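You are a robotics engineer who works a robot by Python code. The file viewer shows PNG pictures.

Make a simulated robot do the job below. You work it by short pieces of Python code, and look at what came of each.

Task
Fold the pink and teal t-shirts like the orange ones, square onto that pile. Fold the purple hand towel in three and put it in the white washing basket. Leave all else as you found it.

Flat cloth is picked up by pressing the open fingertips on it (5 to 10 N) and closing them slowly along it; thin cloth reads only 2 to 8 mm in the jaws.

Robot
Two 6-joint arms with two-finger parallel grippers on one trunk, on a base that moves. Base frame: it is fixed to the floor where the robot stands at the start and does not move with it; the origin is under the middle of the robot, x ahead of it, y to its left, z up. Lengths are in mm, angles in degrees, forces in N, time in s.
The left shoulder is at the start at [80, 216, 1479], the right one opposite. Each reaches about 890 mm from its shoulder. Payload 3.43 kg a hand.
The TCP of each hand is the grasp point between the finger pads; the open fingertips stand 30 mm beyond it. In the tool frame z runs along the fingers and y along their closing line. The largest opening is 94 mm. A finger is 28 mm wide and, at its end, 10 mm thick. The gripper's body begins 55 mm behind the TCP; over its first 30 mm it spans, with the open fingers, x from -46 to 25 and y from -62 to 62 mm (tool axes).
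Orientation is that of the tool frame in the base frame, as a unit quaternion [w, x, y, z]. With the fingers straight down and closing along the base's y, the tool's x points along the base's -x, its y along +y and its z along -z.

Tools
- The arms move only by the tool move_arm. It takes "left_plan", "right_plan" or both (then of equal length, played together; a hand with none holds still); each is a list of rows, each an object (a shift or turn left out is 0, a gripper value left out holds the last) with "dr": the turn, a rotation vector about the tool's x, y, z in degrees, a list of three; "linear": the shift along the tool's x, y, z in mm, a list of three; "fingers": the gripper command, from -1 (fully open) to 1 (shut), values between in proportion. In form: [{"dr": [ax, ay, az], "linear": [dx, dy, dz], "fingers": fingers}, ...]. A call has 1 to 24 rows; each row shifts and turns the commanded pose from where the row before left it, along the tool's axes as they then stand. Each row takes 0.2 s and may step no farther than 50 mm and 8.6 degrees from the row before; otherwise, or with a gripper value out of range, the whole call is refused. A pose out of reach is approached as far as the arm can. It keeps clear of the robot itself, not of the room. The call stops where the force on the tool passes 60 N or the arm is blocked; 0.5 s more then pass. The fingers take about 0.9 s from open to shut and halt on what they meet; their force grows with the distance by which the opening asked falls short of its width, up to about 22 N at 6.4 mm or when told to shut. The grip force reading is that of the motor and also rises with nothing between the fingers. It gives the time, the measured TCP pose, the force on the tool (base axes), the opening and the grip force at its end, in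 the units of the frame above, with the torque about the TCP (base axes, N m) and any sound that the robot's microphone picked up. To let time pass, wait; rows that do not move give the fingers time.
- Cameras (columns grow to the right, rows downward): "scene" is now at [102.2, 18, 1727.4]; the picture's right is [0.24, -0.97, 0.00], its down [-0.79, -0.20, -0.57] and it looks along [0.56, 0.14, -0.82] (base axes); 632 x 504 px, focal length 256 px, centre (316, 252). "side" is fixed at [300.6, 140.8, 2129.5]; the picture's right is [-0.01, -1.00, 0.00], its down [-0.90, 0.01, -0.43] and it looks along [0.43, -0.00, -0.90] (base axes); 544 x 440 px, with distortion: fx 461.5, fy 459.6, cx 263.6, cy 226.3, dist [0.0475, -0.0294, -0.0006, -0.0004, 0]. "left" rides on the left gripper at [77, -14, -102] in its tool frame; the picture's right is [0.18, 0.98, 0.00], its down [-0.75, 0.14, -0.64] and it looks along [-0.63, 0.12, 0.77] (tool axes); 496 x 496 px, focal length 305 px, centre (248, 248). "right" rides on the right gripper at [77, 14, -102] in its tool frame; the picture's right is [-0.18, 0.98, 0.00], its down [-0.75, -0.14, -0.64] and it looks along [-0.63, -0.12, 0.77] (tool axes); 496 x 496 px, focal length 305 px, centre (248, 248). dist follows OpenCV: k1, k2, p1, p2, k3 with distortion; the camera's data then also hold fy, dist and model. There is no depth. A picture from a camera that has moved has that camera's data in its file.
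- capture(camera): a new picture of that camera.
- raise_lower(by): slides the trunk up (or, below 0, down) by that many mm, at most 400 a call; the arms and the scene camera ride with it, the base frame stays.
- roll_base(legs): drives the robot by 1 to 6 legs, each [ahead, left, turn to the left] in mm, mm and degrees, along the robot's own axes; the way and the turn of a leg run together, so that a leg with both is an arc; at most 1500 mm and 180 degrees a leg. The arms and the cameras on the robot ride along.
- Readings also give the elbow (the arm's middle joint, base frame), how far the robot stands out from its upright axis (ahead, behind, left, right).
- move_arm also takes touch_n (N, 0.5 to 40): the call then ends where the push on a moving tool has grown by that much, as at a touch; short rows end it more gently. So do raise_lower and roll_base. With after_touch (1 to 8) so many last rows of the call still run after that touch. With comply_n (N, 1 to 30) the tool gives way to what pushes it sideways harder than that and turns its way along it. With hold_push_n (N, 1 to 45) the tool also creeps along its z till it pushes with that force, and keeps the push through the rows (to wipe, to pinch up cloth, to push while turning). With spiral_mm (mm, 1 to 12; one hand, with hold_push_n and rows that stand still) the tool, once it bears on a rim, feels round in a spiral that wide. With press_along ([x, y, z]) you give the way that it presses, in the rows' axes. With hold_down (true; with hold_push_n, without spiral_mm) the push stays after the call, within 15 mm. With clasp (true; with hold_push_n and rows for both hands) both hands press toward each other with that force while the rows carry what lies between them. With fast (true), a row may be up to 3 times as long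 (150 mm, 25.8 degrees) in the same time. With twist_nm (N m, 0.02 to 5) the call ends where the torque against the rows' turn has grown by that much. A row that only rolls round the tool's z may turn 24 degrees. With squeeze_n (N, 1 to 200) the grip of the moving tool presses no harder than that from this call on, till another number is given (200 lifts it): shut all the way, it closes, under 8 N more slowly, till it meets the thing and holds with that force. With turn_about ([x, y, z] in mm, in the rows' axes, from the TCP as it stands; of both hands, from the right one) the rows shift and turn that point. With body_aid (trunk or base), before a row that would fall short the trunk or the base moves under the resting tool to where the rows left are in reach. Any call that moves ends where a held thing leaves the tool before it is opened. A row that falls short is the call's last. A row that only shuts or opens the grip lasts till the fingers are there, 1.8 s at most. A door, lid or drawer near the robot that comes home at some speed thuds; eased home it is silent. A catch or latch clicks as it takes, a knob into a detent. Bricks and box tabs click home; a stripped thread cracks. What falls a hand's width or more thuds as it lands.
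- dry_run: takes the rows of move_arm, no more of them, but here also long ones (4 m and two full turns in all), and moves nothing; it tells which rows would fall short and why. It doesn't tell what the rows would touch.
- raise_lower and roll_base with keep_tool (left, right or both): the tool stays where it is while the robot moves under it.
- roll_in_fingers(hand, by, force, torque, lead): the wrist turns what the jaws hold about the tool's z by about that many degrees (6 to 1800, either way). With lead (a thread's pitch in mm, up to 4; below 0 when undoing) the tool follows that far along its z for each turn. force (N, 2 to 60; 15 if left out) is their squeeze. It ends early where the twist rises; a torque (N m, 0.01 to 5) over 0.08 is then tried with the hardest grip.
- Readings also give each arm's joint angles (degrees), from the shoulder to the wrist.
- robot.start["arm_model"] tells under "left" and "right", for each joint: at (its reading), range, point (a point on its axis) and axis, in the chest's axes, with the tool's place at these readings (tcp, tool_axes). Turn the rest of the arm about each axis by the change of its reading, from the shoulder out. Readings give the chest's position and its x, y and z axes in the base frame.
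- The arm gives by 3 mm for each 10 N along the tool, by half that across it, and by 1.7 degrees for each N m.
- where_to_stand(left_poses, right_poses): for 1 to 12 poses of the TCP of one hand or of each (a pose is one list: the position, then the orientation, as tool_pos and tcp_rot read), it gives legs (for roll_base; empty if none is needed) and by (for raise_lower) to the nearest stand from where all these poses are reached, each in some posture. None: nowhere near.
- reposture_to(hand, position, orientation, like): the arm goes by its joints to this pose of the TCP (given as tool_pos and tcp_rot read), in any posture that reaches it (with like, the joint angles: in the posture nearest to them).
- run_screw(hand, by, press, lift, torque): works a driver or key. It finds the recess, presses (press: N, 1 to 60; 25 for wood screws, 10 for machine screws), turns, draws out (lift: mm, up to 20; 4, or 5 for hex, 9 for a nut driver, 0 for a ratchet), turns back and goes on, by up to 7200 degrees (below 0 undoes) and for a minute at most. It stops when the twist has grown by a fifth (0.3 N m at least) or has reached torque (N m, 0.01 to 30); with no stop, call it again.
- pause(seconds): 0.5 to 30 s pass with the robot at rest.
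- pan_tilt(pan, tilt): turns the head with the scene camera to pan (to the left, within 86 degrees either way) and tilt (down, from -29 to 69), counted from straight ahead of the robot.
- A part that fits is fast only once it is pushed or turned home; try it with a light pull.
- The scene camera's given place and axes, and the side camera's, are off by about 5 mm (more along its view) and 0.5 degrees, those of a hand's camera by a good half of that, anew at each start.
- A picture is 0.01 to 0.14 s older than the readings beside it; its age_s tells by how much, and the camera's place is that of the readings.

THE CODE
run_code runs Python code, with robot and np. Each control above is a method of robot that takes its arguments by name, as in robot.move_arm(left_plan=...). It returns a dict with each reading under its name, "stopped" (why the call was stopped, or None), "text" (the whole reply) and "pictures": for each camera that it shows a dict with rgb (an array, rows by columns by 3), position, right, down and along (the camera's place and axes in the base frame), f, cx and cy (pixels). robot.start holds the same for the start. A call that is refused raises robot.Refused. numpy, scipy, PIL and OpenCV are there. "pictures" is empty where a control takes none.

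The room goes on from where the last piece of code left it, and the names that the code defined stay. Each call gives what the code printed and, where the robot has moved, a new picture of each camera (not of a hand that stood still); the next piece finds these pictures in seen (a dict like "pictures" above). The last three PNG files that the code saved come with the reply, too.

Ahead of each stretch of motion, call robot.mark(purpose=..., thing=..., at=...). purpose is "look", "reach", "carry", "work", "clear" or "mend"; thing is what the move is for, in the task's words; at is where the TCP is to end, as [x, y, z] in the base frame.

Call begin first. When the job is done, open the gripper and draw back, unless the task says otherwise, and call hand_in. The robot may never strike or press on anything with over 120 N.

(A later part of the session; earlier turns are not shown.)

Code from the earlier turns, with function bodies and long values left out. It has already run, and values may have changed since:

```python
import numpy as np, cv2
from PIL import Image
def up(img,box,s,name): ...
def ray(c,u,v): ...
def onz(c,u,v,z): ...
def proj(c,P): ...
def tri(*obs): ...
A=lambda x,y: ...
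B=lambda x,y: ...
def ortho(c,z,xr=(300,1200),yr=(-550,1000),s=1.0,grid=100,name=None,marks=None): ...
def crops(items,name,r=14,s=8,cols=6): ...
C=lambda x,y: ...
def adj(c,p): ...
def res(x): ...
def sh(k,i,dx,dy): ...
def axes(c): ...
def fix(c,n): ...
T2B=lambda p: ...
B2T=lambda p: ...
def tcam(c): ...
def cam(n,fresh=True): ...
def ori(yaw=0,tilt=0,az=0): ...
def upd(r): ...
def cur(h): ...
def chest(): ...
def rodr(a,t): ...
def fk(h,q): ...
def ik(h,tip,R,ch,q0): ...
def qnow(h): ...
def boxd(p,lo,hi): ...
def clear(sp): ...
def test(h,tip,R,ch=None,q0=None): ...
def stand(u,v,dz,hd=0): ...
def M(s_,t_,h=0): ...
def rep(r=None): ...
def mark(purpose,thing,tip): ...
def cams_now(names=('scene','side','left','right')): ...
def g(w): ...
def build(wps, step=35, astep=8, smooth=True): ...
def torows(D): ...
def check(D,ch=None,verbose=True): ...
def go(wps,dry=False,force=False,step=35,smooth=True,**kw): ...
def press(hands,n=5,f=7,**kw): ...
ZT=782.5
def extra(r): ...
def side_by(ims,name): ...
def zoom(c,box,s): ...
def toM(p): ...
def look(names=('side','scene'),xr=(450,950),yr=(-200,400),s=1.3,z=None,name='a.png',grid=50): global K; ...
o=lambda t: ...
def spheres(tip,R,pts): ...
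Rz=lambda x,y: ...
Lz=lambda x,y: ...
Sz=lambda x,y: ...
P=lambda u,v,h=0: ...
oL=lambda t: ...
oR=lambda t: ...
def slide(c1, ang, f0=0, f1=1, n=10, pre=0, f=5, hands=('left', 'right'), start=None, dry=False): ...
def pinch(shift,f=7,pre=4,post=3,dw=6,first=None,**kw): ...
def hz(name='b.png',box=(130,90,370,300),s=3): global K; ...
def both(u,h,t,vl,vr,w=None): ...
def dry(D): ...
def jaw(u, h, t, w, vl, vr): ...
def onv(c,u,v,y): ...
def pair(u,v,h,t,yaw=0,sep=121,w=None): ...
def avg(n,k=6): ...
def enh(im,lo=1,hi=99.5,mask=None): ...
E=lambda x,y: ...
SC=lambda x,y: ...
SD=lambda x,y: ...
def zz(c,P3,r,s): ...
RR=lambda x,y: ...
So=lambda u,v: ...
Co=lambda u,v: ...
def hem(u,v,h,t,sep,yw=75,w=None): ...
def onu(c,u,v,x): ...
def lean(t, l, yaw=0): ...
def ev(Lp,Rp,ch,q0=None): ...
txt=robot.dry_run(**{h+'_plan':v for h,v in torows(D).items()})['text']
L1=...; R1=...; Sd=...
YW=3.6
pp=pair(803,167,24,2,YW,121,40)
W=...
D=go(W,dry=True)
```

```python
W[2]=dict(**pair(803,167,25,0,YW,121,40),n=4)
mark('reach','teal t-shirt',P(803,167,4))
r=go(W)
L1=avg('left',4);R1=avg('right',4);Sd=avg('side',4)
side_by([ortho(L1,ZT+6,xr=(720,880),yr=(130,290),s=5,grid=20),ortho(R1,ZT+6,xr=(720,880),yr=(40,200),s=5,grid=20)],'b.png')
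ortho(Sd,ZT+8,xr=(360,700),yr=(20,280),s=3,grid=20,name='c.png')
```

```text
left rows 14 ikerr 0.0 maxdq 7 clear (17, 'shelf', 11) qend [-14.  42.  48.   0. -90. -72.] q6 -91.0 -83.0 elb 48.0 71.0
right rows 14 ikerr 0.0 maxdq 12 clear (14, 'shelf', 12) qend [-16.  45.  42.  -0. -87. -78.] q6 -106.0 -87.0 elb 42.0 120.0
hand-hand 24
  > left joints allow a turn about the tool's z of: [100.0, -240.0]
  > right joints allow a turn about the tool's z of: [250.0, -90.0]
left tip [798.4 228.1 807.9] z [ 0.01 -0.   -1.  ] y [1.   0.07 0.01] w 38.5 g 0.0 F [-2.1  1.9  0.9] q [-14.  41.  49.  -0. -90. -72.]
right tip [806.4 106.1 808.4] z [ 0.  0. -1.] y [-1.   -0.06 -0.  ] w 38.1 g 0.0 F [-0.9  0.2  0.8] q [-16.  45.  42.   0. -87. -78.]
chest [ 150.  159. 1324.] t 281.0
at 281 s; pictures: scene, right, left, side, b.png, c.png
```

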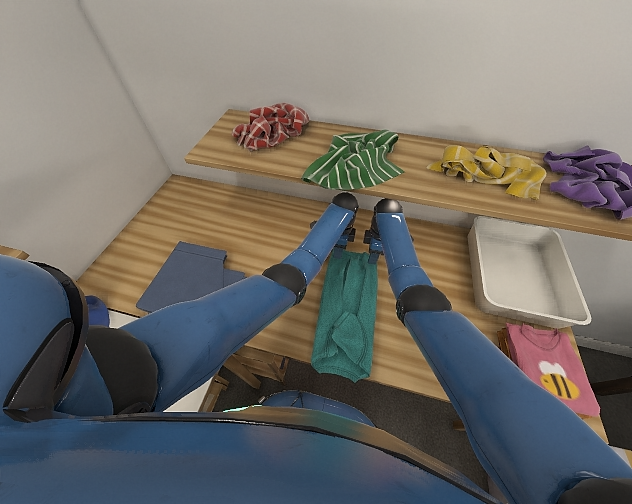

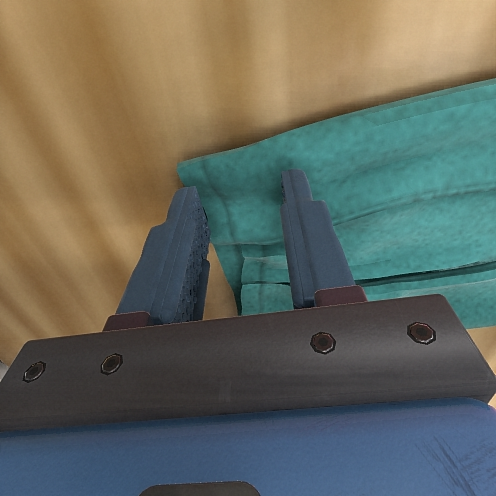

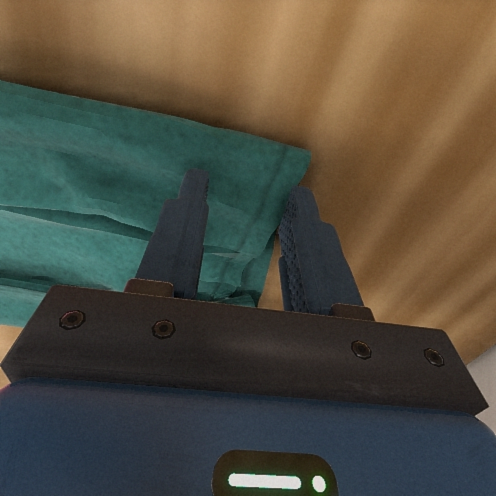

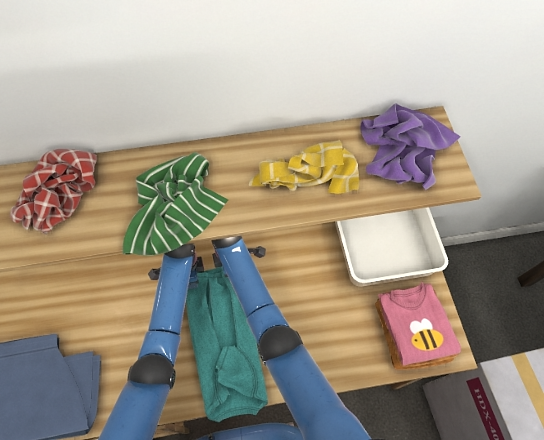

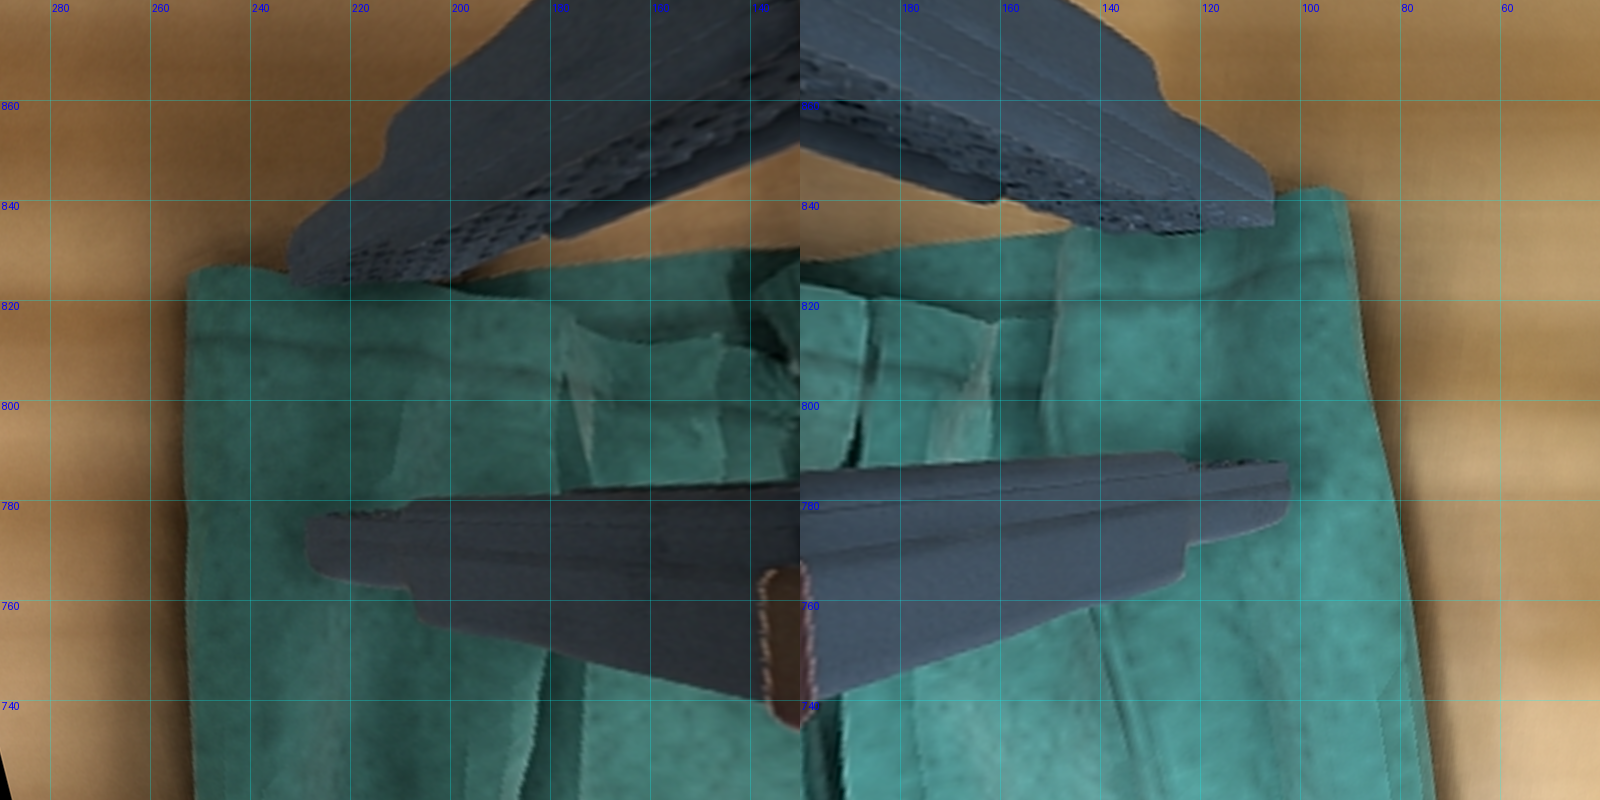

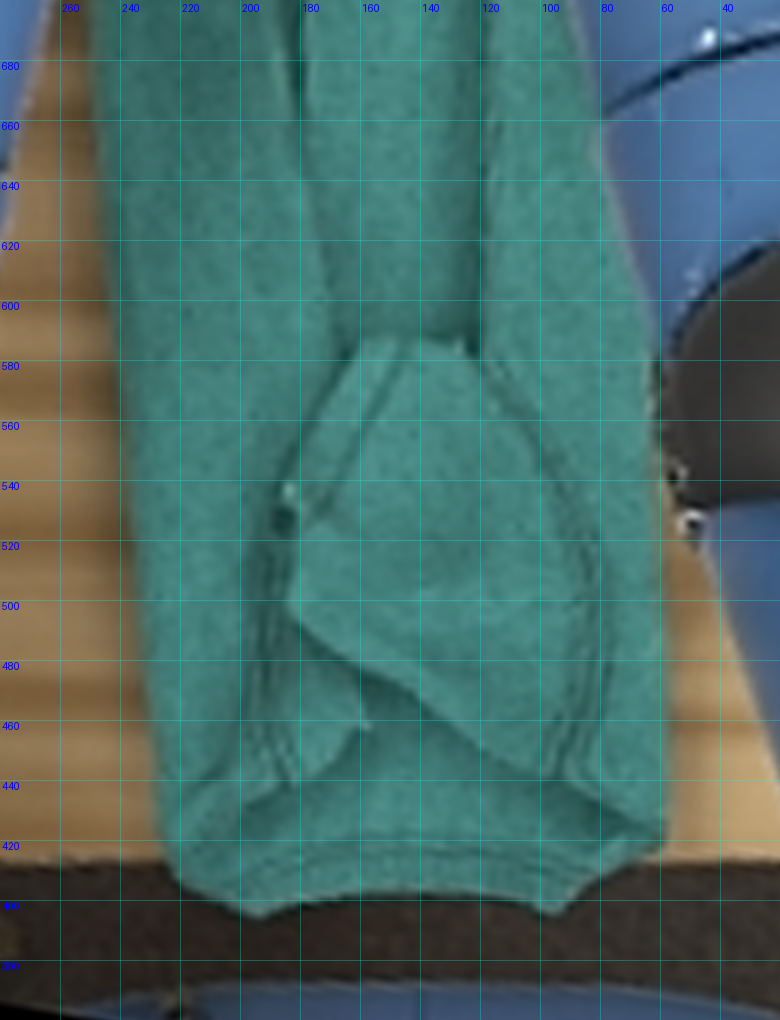

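```python
pp=pair(803,168,4,0,YW,121,40)
r=go([dict(**pp,n=2)],smooth=False)
r=pinch({'left':[-17.5,-1.1],'right':[-17.5,-1.1]},f=7,pre=6,post=4)
hz()
```

```text
left rows 2 ikerr 0.0 maxdq 4 clear (19, 'shelf', 0) qend [-14.  43.  42.   0. -85. -72.] q6 -90.0 -85.0 elb 42.0 49.0
right rows 2 ikerr 0.0 maxdq 4 clear (16, 'shelf', 0) qend [-16.  47.  34.  -0. -81. -78.] q6 -87.0 -81.0 elb 34.0 42.0
hand-hand 25
  > left joints allow a turn about the tool's z of: [100.0, -240.0]
  > right joints allow a turn about the tool's z of: [250.0, -90.0]
left tip [799.2 228.3 786.4] z [-0.  0. -1.] y [ 1.    0.07 -0.  ] w 38.5 g 0.0 F [-2.1  0.4  2.7] q [-14.  43.  42.   0. -86. -72.]
right tip [806.8 107.3 786.5] z [ 0.   -0.01 -1.  ] y [-1.   -0.06 -0.  ] w 38.1 g 0.3 F [ 0.1 -1.1  2. ] q [-16.  47.  35.  -0. -82. -77.]
chest [ 151.  159. 1324.] t 282.5
  > left_mean force: [1.0, 0.6, 6.84]
  > right_mean force: [-0.18, -0.13, 6.47]
left tip [781.8 227.  784.6] z [ 0.  0. -1.] y [1.   0.07 0.  ] w 5.6 g 12.1 F [0.8 0.1 6.9] q [-15.  38.  50.  -0. -89. -71.]
right tip [789.2 106.6 784.7] z [ 0. -0. -1.] y [-1.   -0.06 -0.  ] w 4.5 g 20.7 F [1.4 0.7 5.6] q [-16.  42.  45.  -0. -86. -77.]
chest [ 149.  159. 1324.] t 286.9
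at 287 s; pictures: scene, right, left, side, b.png
```

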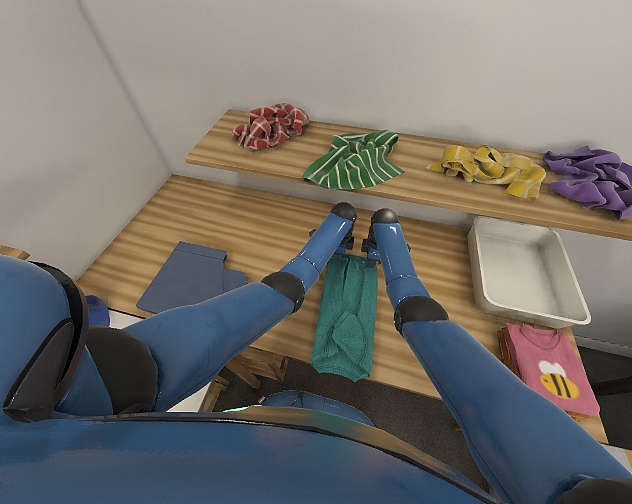

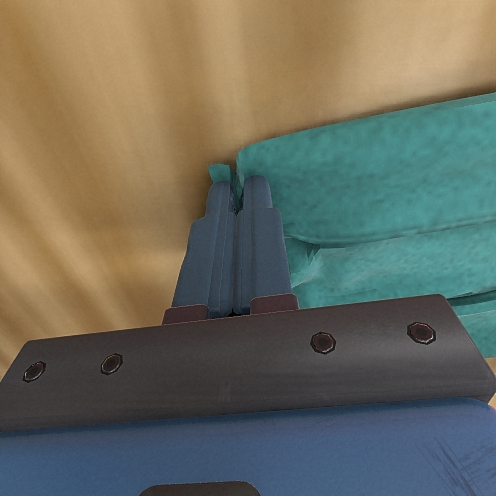

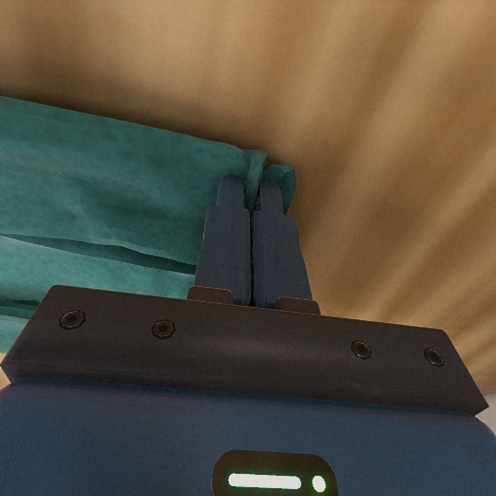

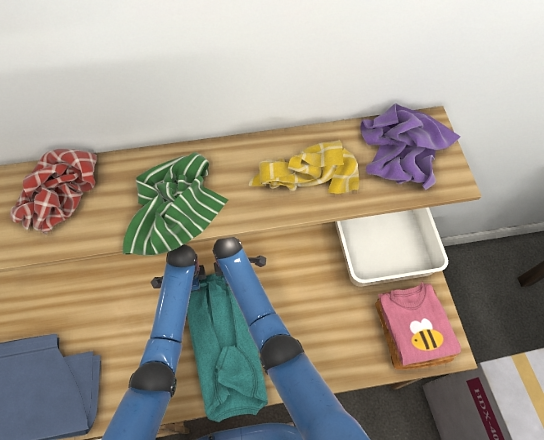

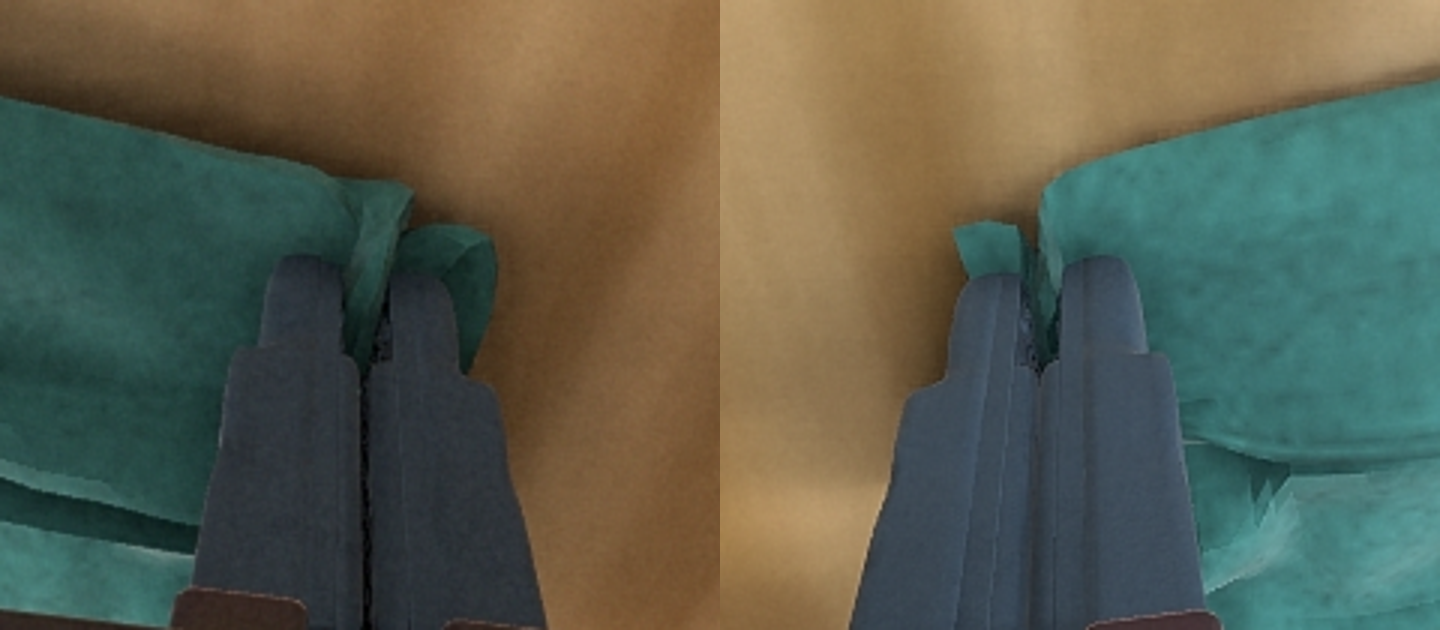

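```python
arc=[(776,166,42,13),(728,163,115,27),(622,157,166,34),(521,150,122,29),(472,147,58,22),(447,146,32,20)]
W=[pair(u,v,h,t,YW) for u,v,h,t in arc]
D=go(W,dry=True,step=26);txt=robot.dry_run(**{h+'_plan':v[:24] for h,v in torows(D).items()})['text'];print(txt)
```

```text
left rows 22 ikerr 0.0 maxdq 15 clear (29, 'green', 2) qend [-52. -21. 129. -17. -96. -37.] q6 -104.0 -88.0 elb 50.0 136.0
right rows 22 ikerr 0.0 maxdq 17 clear (27, 'shelf', 1) qend [-44. -25. 131. -13. -91. -51.] q6 -101.0 -86.0 elb 44.0 138.0
hand-hand 24
every row is in reach
at 287 s; pictures: scene, side
```

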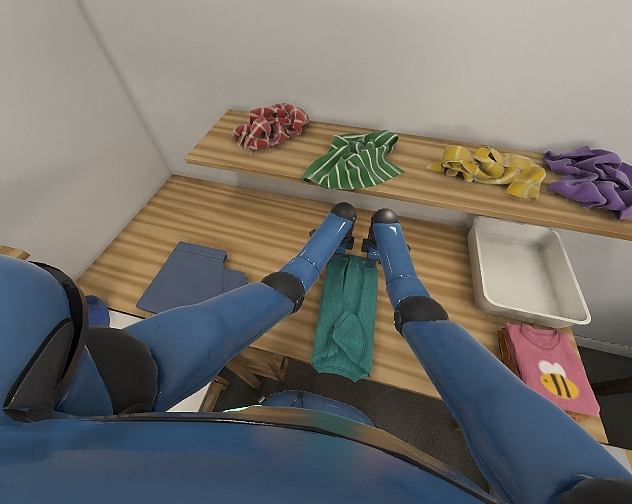

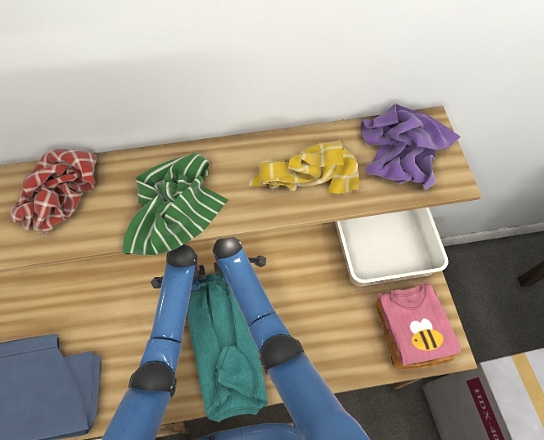

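```python
mark('work','teal t-shirt',P(447,146,32))
r=go(W[:3],step=26)
hz()
```

```text
left rows 11 ikerr 0.0 maxdq 15 clear (29, 'green', 2) qend [ -33.    1.  130.  -20. -102.  -63.] q6 -102.0 -88.0 elb 50.0 130.0
right rows 11 ikerr 0.0 maxdq 17 clear (27, 'shelf', 1) qend [-29.   0. 131. -14. -99. -71.] q6 -99.0 -86.0 elb 44.0 131.0
hand-hand 24
  > left joints allow a turn about the tool's z of: [110.0, -230.0]
  > right joints allow a turn about the tool's z of: [240.0, -100.0]
left tip [618.4 218.4 945.3] z [ 0.55  0.03 -0.83] y [0.83 0.05 0.55] w 5.2 g 10.3 F [-0.7  1.   1.1] q [ -32.    1.  130.  -19. -102.  -63.]
right tip [625.9  96.3 945.2] z [ 0.55  0.04 -0.83] y [-0.83 -0.05 -0.56] w 4.5 g 11.6 F [-1.  -0.7  1.2] q [-29.  -0. 131. -14. -99. -71.]
chest [ 151.  159. 1324.] t 290.2
at 291 s; pictures: scene, right, left, side, b.png
```

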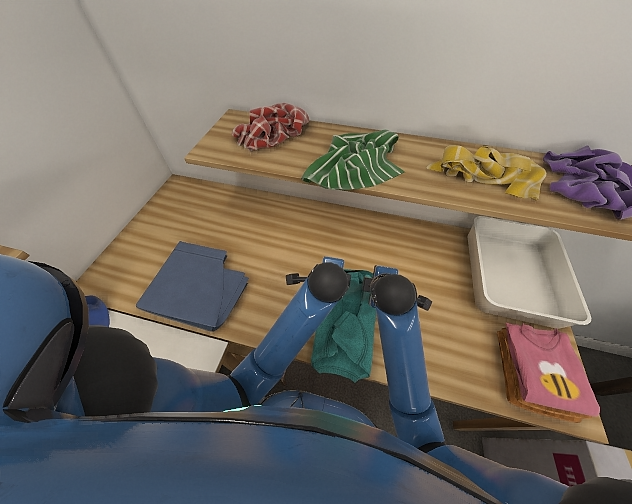

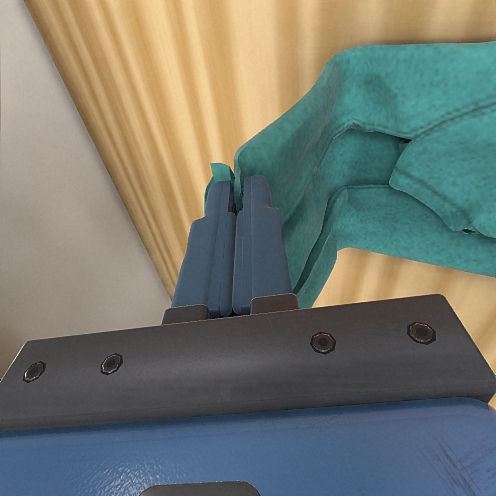

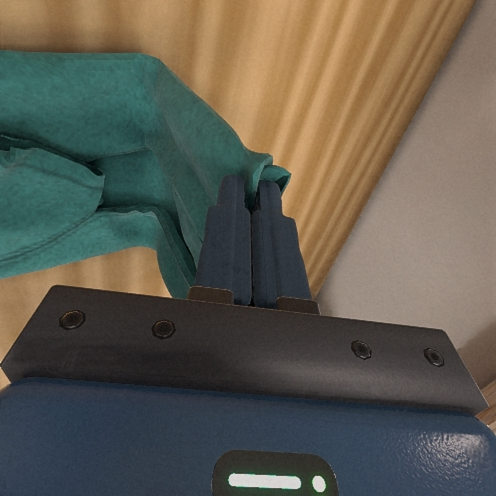

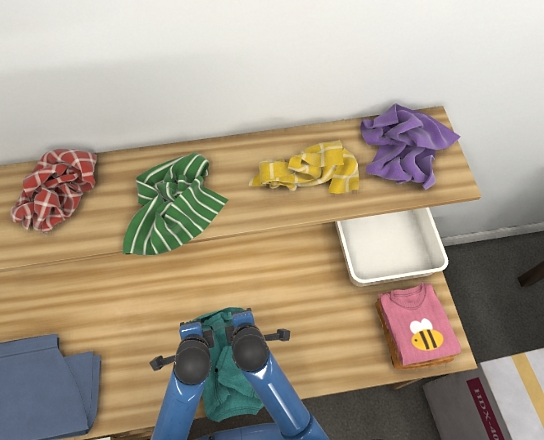

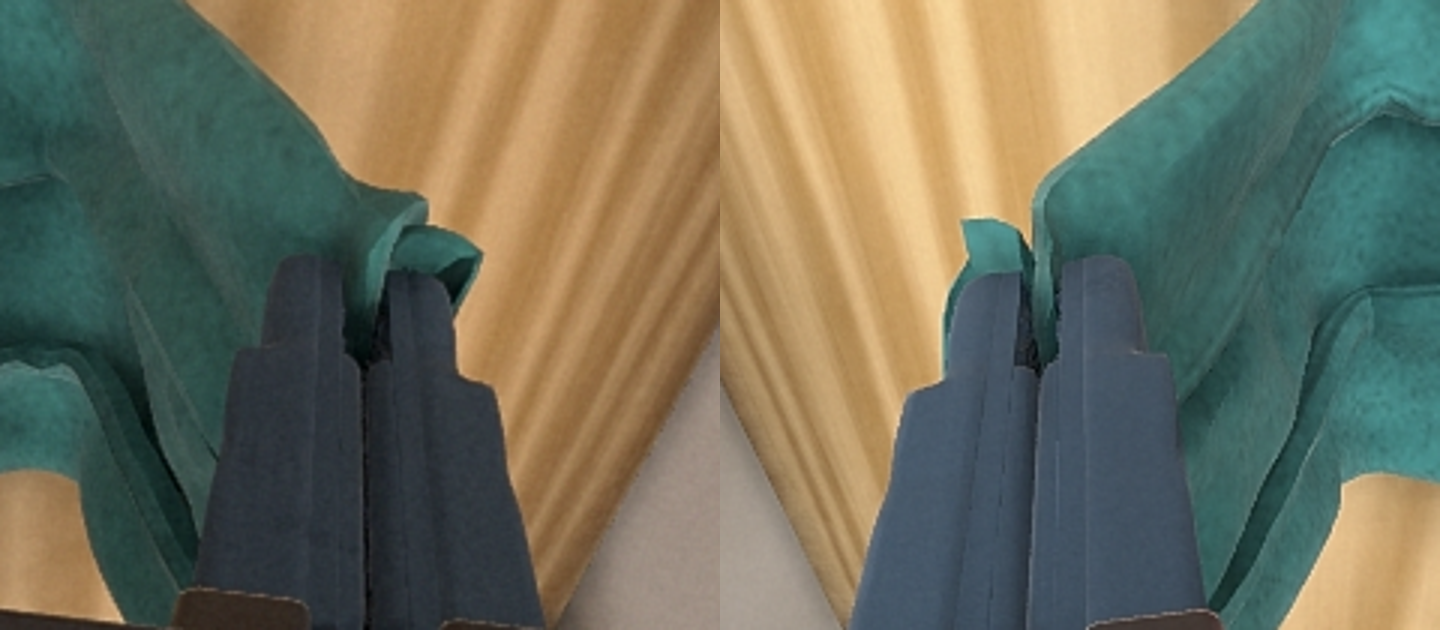

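```python
r=go(W[3:],step=26)
L1=avg('left',4);R1=avg('right',4);Sd=avg('side',4);Sc=avg('scene',4)
side_by([ortho(c,ZT+15,xr=(340,680),yr=(0,300),s=2.6,grid=20) for c in (Sd,Sc)],'c.png')
side_by([Image.fromarray(c['rgb']).resize((800,800),Image.BICUBIC) for c in (L1,R1)],'b.png')
```

```text
left rows 11 ikerr 0.0 maxdq 3 clear (95, 'table', 11) qend [-53. -21. 129. -17. -96. -37.] q6 -104.0 -96.0 elb 129.0 136.0
right rows 11 ikerr 0.0 maxdq 3 clear (93, 'table', 11) qend [-44. -25. 132. -13. -91. -51.] q6 -100.0 -91.0 elb 131.0 139.0
hand-hand 25
  > left joints allow a turn about the tool's z of: [130.0, -210.0]
  > right joints allow a turn about the tool's z of: [220.0, -120.0]
left tip [443.9 206.3 813.9] z [ 0.34  0.02 -0.94] y [0.94 0.06 0.34] w 5.2 g 11.1 F [-1.   0.5  2. ] q [-52. -21. 129. -17. -96. -37.]
right tip [451.1  83.9 814.3] z [ 0.34  0.02 -0.94] y [-0.94 -0.06 -0.34] w 4.5 g 11.0 F [-0.5 -0.5  0.9] q [-44. -25. 132. -13. -91. -52.]
chest [ 151.  159. 1324.] t 296.3
at 298 s; pictures: scene, right, left, side, c.png, b.png
```

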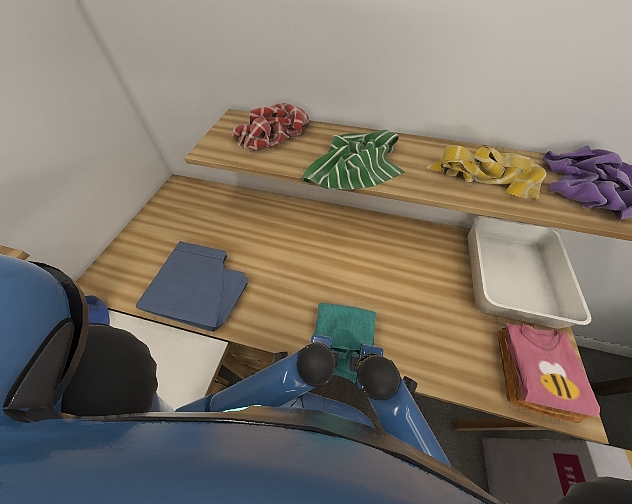

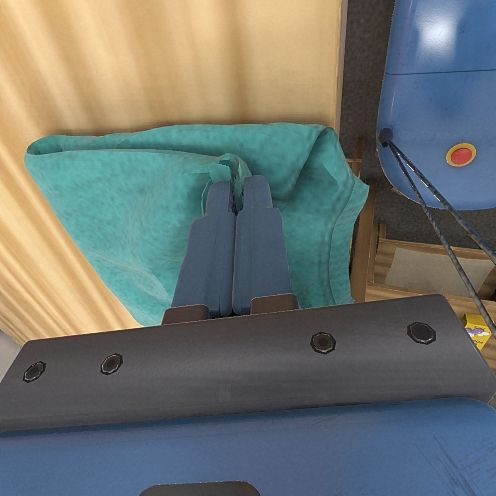

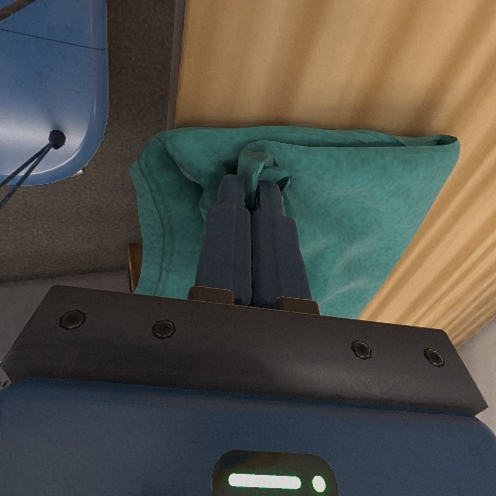

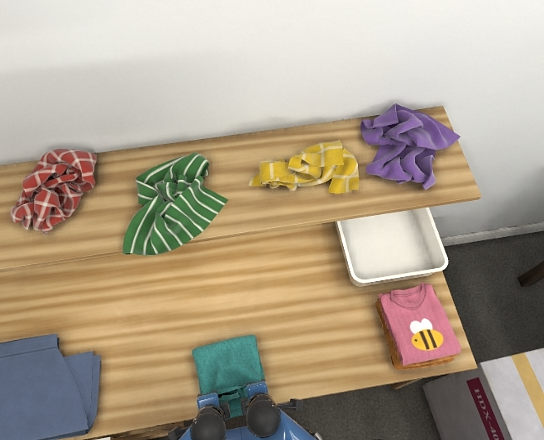

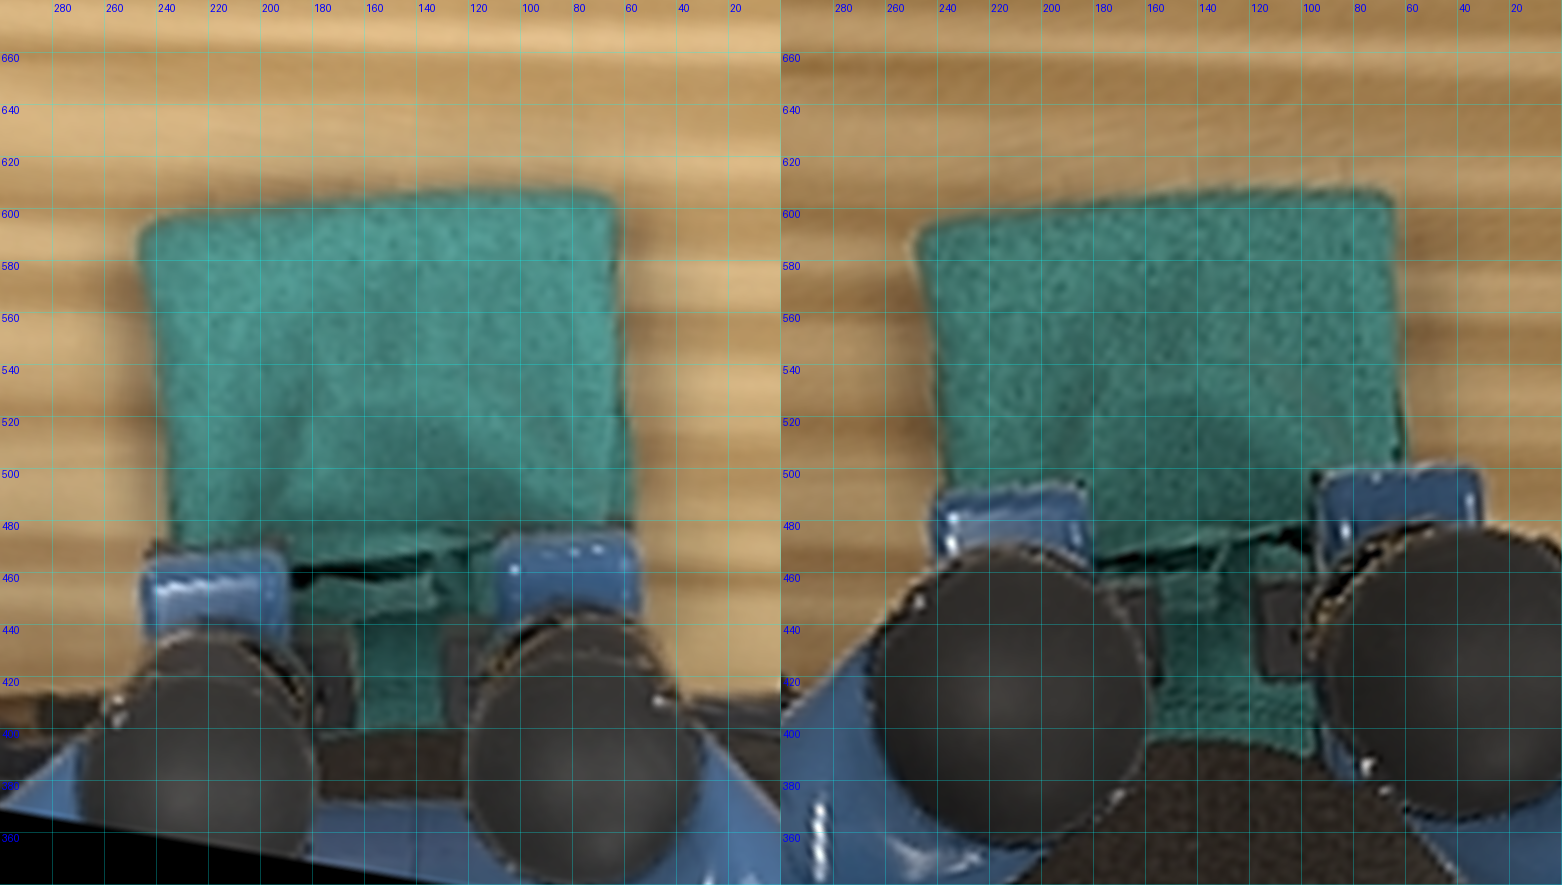

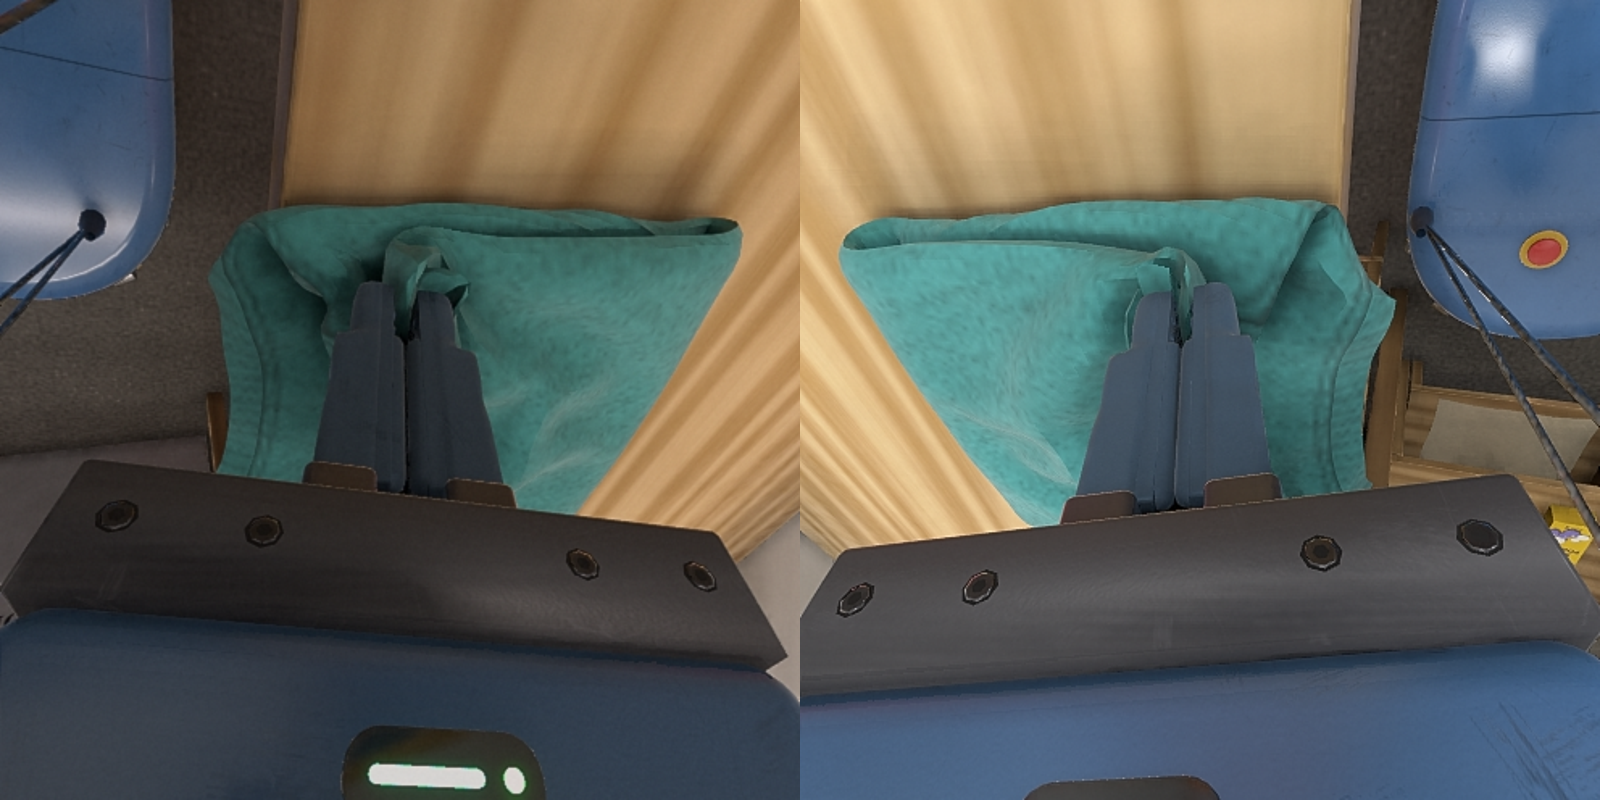

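```python
def jw(u,v,h,t,w,yaw=0,sep=121):
    c,s_=np.cos(np.radians(t)),np.sin(np.radians(t))
    return pair(u-c*w/2,v-c*w/2*np.sin(np.radians(yaw)),h-s_*w/2,t,yaw,sep,w)
W=[dict(**pair(452,143,28,17,YW,121,0),n=2),dict(**pair(452,143,29,14,YW,121,22),n=2),dict(**jw(474,144,34,7,55,4),n=2),dict(**jw(488,145,32,0,88,4),n=2)]
mark('clear','teal t-shirt',P(444,143,32))
D=go(W,dry=True);txt=robot.dry_run(**{h+'_plan':v for h,v in torows(D).items()})['text'];print(txt)
if 'every row' in txt:
    r=go(W)
    L1=avg('left',4);R1=avg('right',4);Sd=avg('side',4)
    side_by([enh(zoom(c,(60,60,460,360),2.2)) for c in (L1,R1)],'b.png')
    side_by([ortho(L1,ZT+20,xr=(360,560),yr=(60,260),s=4,grid=20),ortho(R1,ZT+20,xr=(360,560),yr=(30,230),s=4,grid=20)],'c.png')
```

```text
left rows 8 ikerr 0.0 maxdq 3 clear (92, 'table', 1) qend [ -39.  -12.  124.    0. -113.  -47.] q6 -113.0 -96.0 elb 124.0 129.0
right rows 8 ikerr 0.0 maxdq 4 clear (90, 'table', 1) qend [ -32.  -14.  126.    0. -112.  -62.] q6 -112.0 -91.0 elb 126.0 132.0
hand-hand 25
every row is in reach
left rows 8 ikerr 0.0 maxdq 3 clear (92, 'table', 1) qend [ -39.  -12.  124.    0. -113.  -47.] q6 -113.0 -96.0 elb 124.0 129.0
right rows 8 ikerr 0.0 maxdq 4 clear (90, 'table', 1) qend [ -32.  -14.  126.    0. -112.  -62.] q6 -112.0 -91.0 elb 126.0 132.0
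hand-hand 25
  > left joints allow a turn about the tool's z of: [120.0, -210.0]
  > right joints allow a turn about the tool's z of: [230.0, -110.0]
left tip [440.1 201.3 815.1] z [ 0.  0. -1.] y [1.   0.07 0.  ] w 87.8 g 0.0 F [-0.2  2.3  0.5] q [ -40.  -12.  124.   -0. -113.  -46.]
right tip [448.1  82.3 814.5] z [ 0.01  0.   -1.  ] y [-1.   -0.07 -0.01] w 87.5 g 0.0 F [-0.7  1.   0.2] q [ -33.  -14.  126.   -0. -112.  -62.]
chest [ 151.  159. 1324.] t 300.6
at 301 s; pictures: scene, right, left, side, b.png, c.png
```

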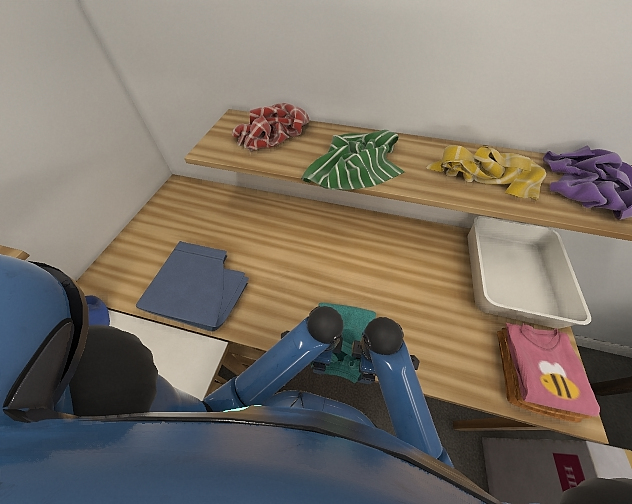

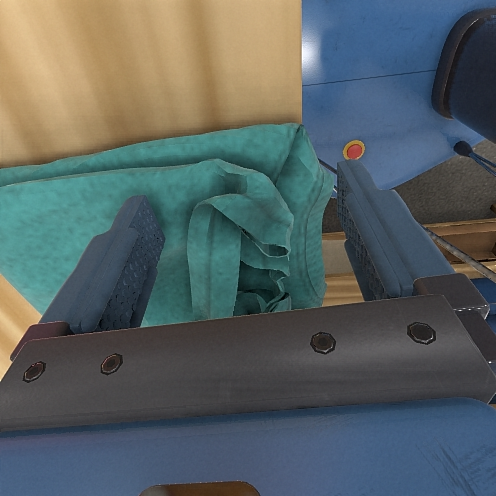

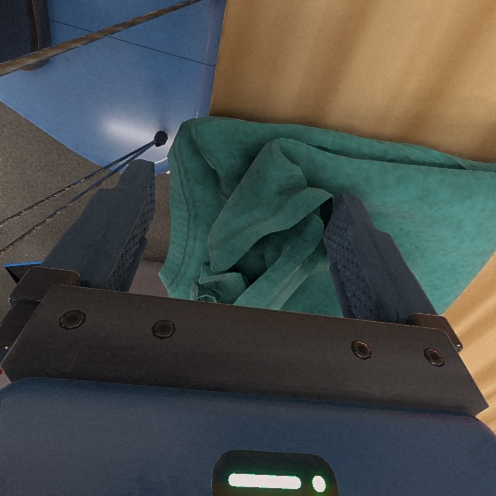

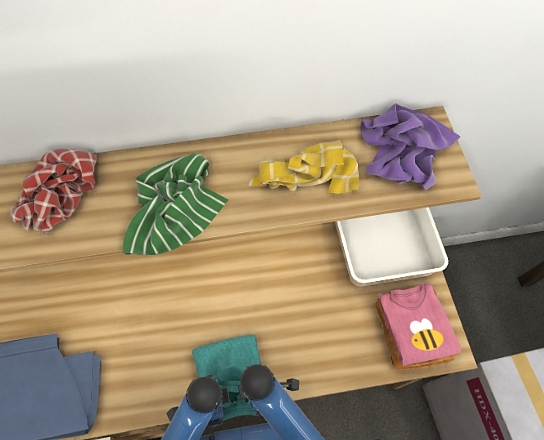

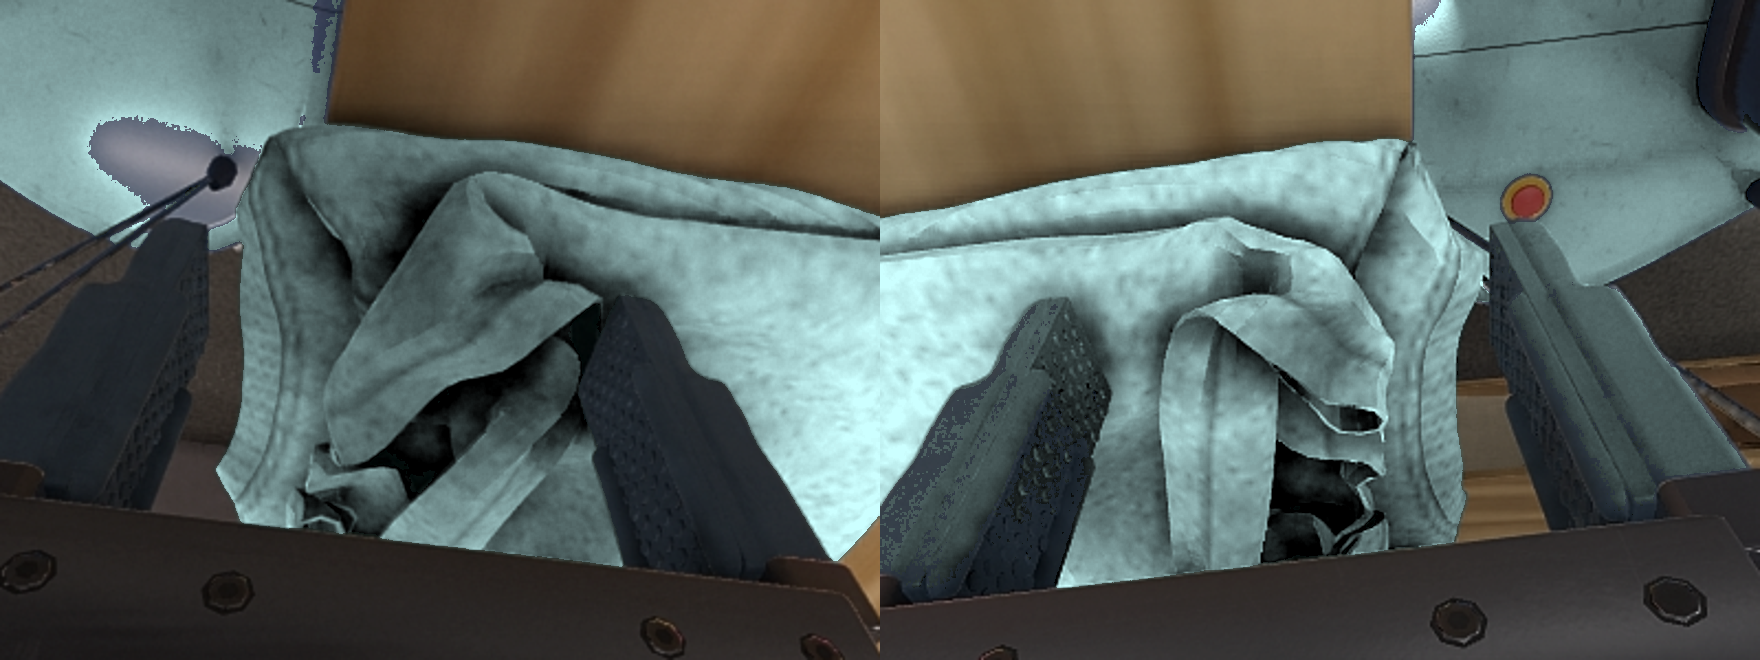

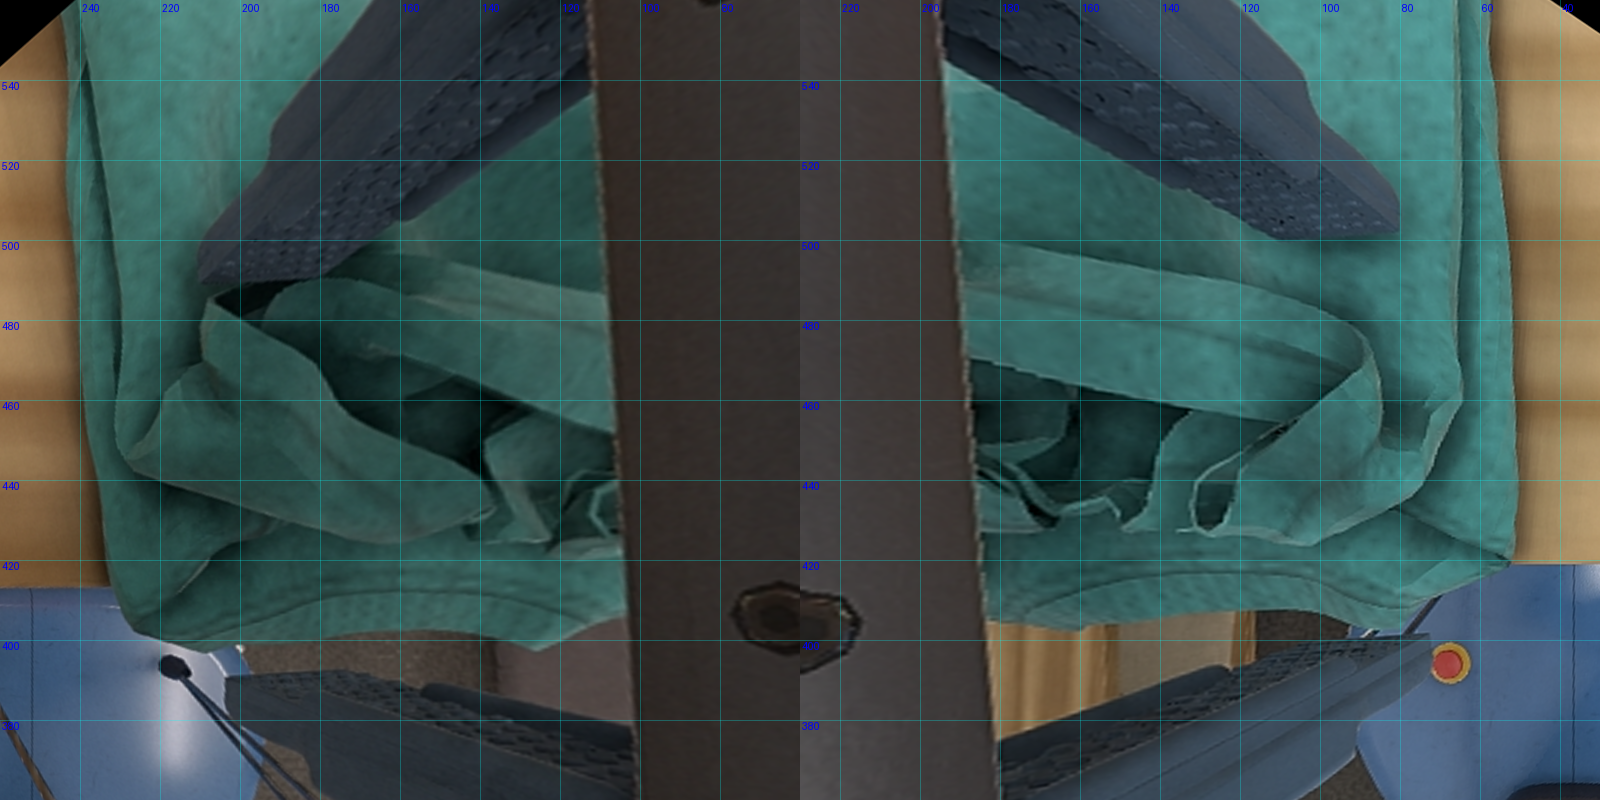

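```python
Wt=[dict(**jw(495,145,30,0,88,4),n=1),dict(**jw(495,145,10,0,88,4),n=2),dict(**jw(462,145,8,0,88,0),n=4),dict(**jw(460,145,21,0,88,0),n=2),dict(**jw(395,145,17,0,88,0),n=5)]
D=go(Wt,dry=True);txt=robot.dry_run(**{h+'_plan':v for h,v in torows(D).items()})['text'];print(txt)
```

```text
left rows 14 ikerr 0.0 maxdq 4 clear (83, 'table', 5) qend [ -55.  -23.  130.   -0. -107.  -35.] q6 -113.0 -107.0 elb 120.0 130.0
right rows 14 ikerr 0.0 maxdq 4 clear (83, 'table', 5) qend [ -50.  -27.  133.   -0. -106.  -40.] q6 -112.0 -106.0 elb 122.0 133.0
hand-hand 23
every row is in reach
at 301 s; pictures: scene, side
```

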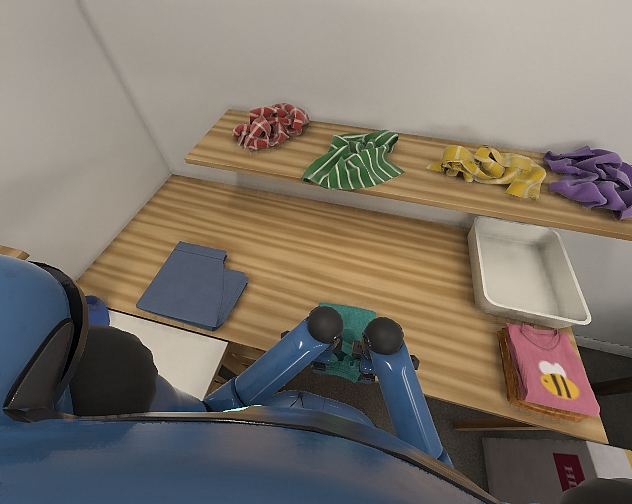

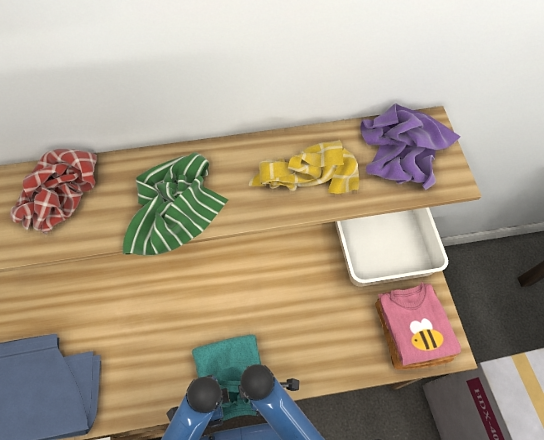

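```python
mark('carry','teal t-shirt',P(418,143,8))
r=go([dict(**jw(495,145,29,0,88,4),n=1),dict(**jw(495,145,8,0,88,4),n=2)],smooth=False)
st={h:cur(h) for h in('left','right')};cc=np.mean([st[h][0] for h in st],0);print(cc)
r=slide((cc[0]-33,cc[1]+2),-4,n=6,pre=3,f=5,start=st)
L1=avg('left',4);R1=avg('right',4);Sd=avg('side',4)
side_by([ortho(L1,ZT+12,xr=(330,530),yr=(60,260),s=4,grid=20),ortho(R1,ZT+12,xr=(330,530),yr=(30,230),s=4,grid=20)],'c.png')
ortho(Sd,ZT+15,xr=(340,640),yr=(0,300),s=2.6,grid=20,name='b.png')
```

```text
left rows 3 ikerr 0.0 maxdq 2 clear (83, 'table', 3) qend [ -39.  -12.  120.    0. -108.  -47.] q6 -113.0 -108.0 elb 120.0 124.0
right rows 3 ikerr 0.0 maxdq 2 clear (83, 'table', 3) qend [ -32.  -14.  122.   -0. -108.  -62.] q6 -112.0 -108.0 elb 122.0 126.0
hand-hand 23
  > left joints allow a turn about the tool's z of: [120.0, -220.0]
  > right joints allow a turn about the tool's z of: [230.0, -110.0]
left tip [446.7 202.6 791.1] z [ 0.   -0.01 -1.  ] y [1.   0.07 0.  ] w 88.2 g 0.2 F [-2.1  1.   4.6] q [ -38.  -12.  120.    0. -108.  -48.]
right tip [455.4  81.5 791.3] z [ 0. -0. -1.] y [-1.   -0.07 -0.  ] w 87.8 g 0.0 F [-0.1  0.4  2.8] q [ -32.  -14.  122.   -0. -108.  -62.]
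chest [ 150.  159. 1324.] t 301.9
[451.01579689 142.03224358 791.20041999]
left rows 9 ikerr 0.0 maxdq 1 clear (84, 'table', 0) qend [ -42.  -16.  123.    0. -107.  -48.] q6 -108.0 -107.0 elb 120.0 123.0
right rows 9 ikerr 0.0 maxdq 2 clear (84, 'table', 0) qend [ -37.  -19.  126.   -0. -107.  -53.] q6 -108.0 -107.0 elb 122.0 126.0
hand-hand 27
left tip [417.3 204.8 789.3] z [ 0.01 -0.   -1.  ] y [ 1.   -0.    0.01] w 88.2 g 0.7 F [1.  0.7 5.2] q [ -42.  -16.  123.   -0. -107.  -48.]
right tip [418.6  83.6 790.1] z [ 0. -0. -1.] y [-1.  0. -0.] w 87.8 g 0.8 F [0.9 0.2 4.1] q [ -37.  -18.  125.   -0. -107.  -53.]
chest [ 150.  159. 1324.] t 304.2
at 304 s; pictures: scene, right, left, side, c.png, b.png
```

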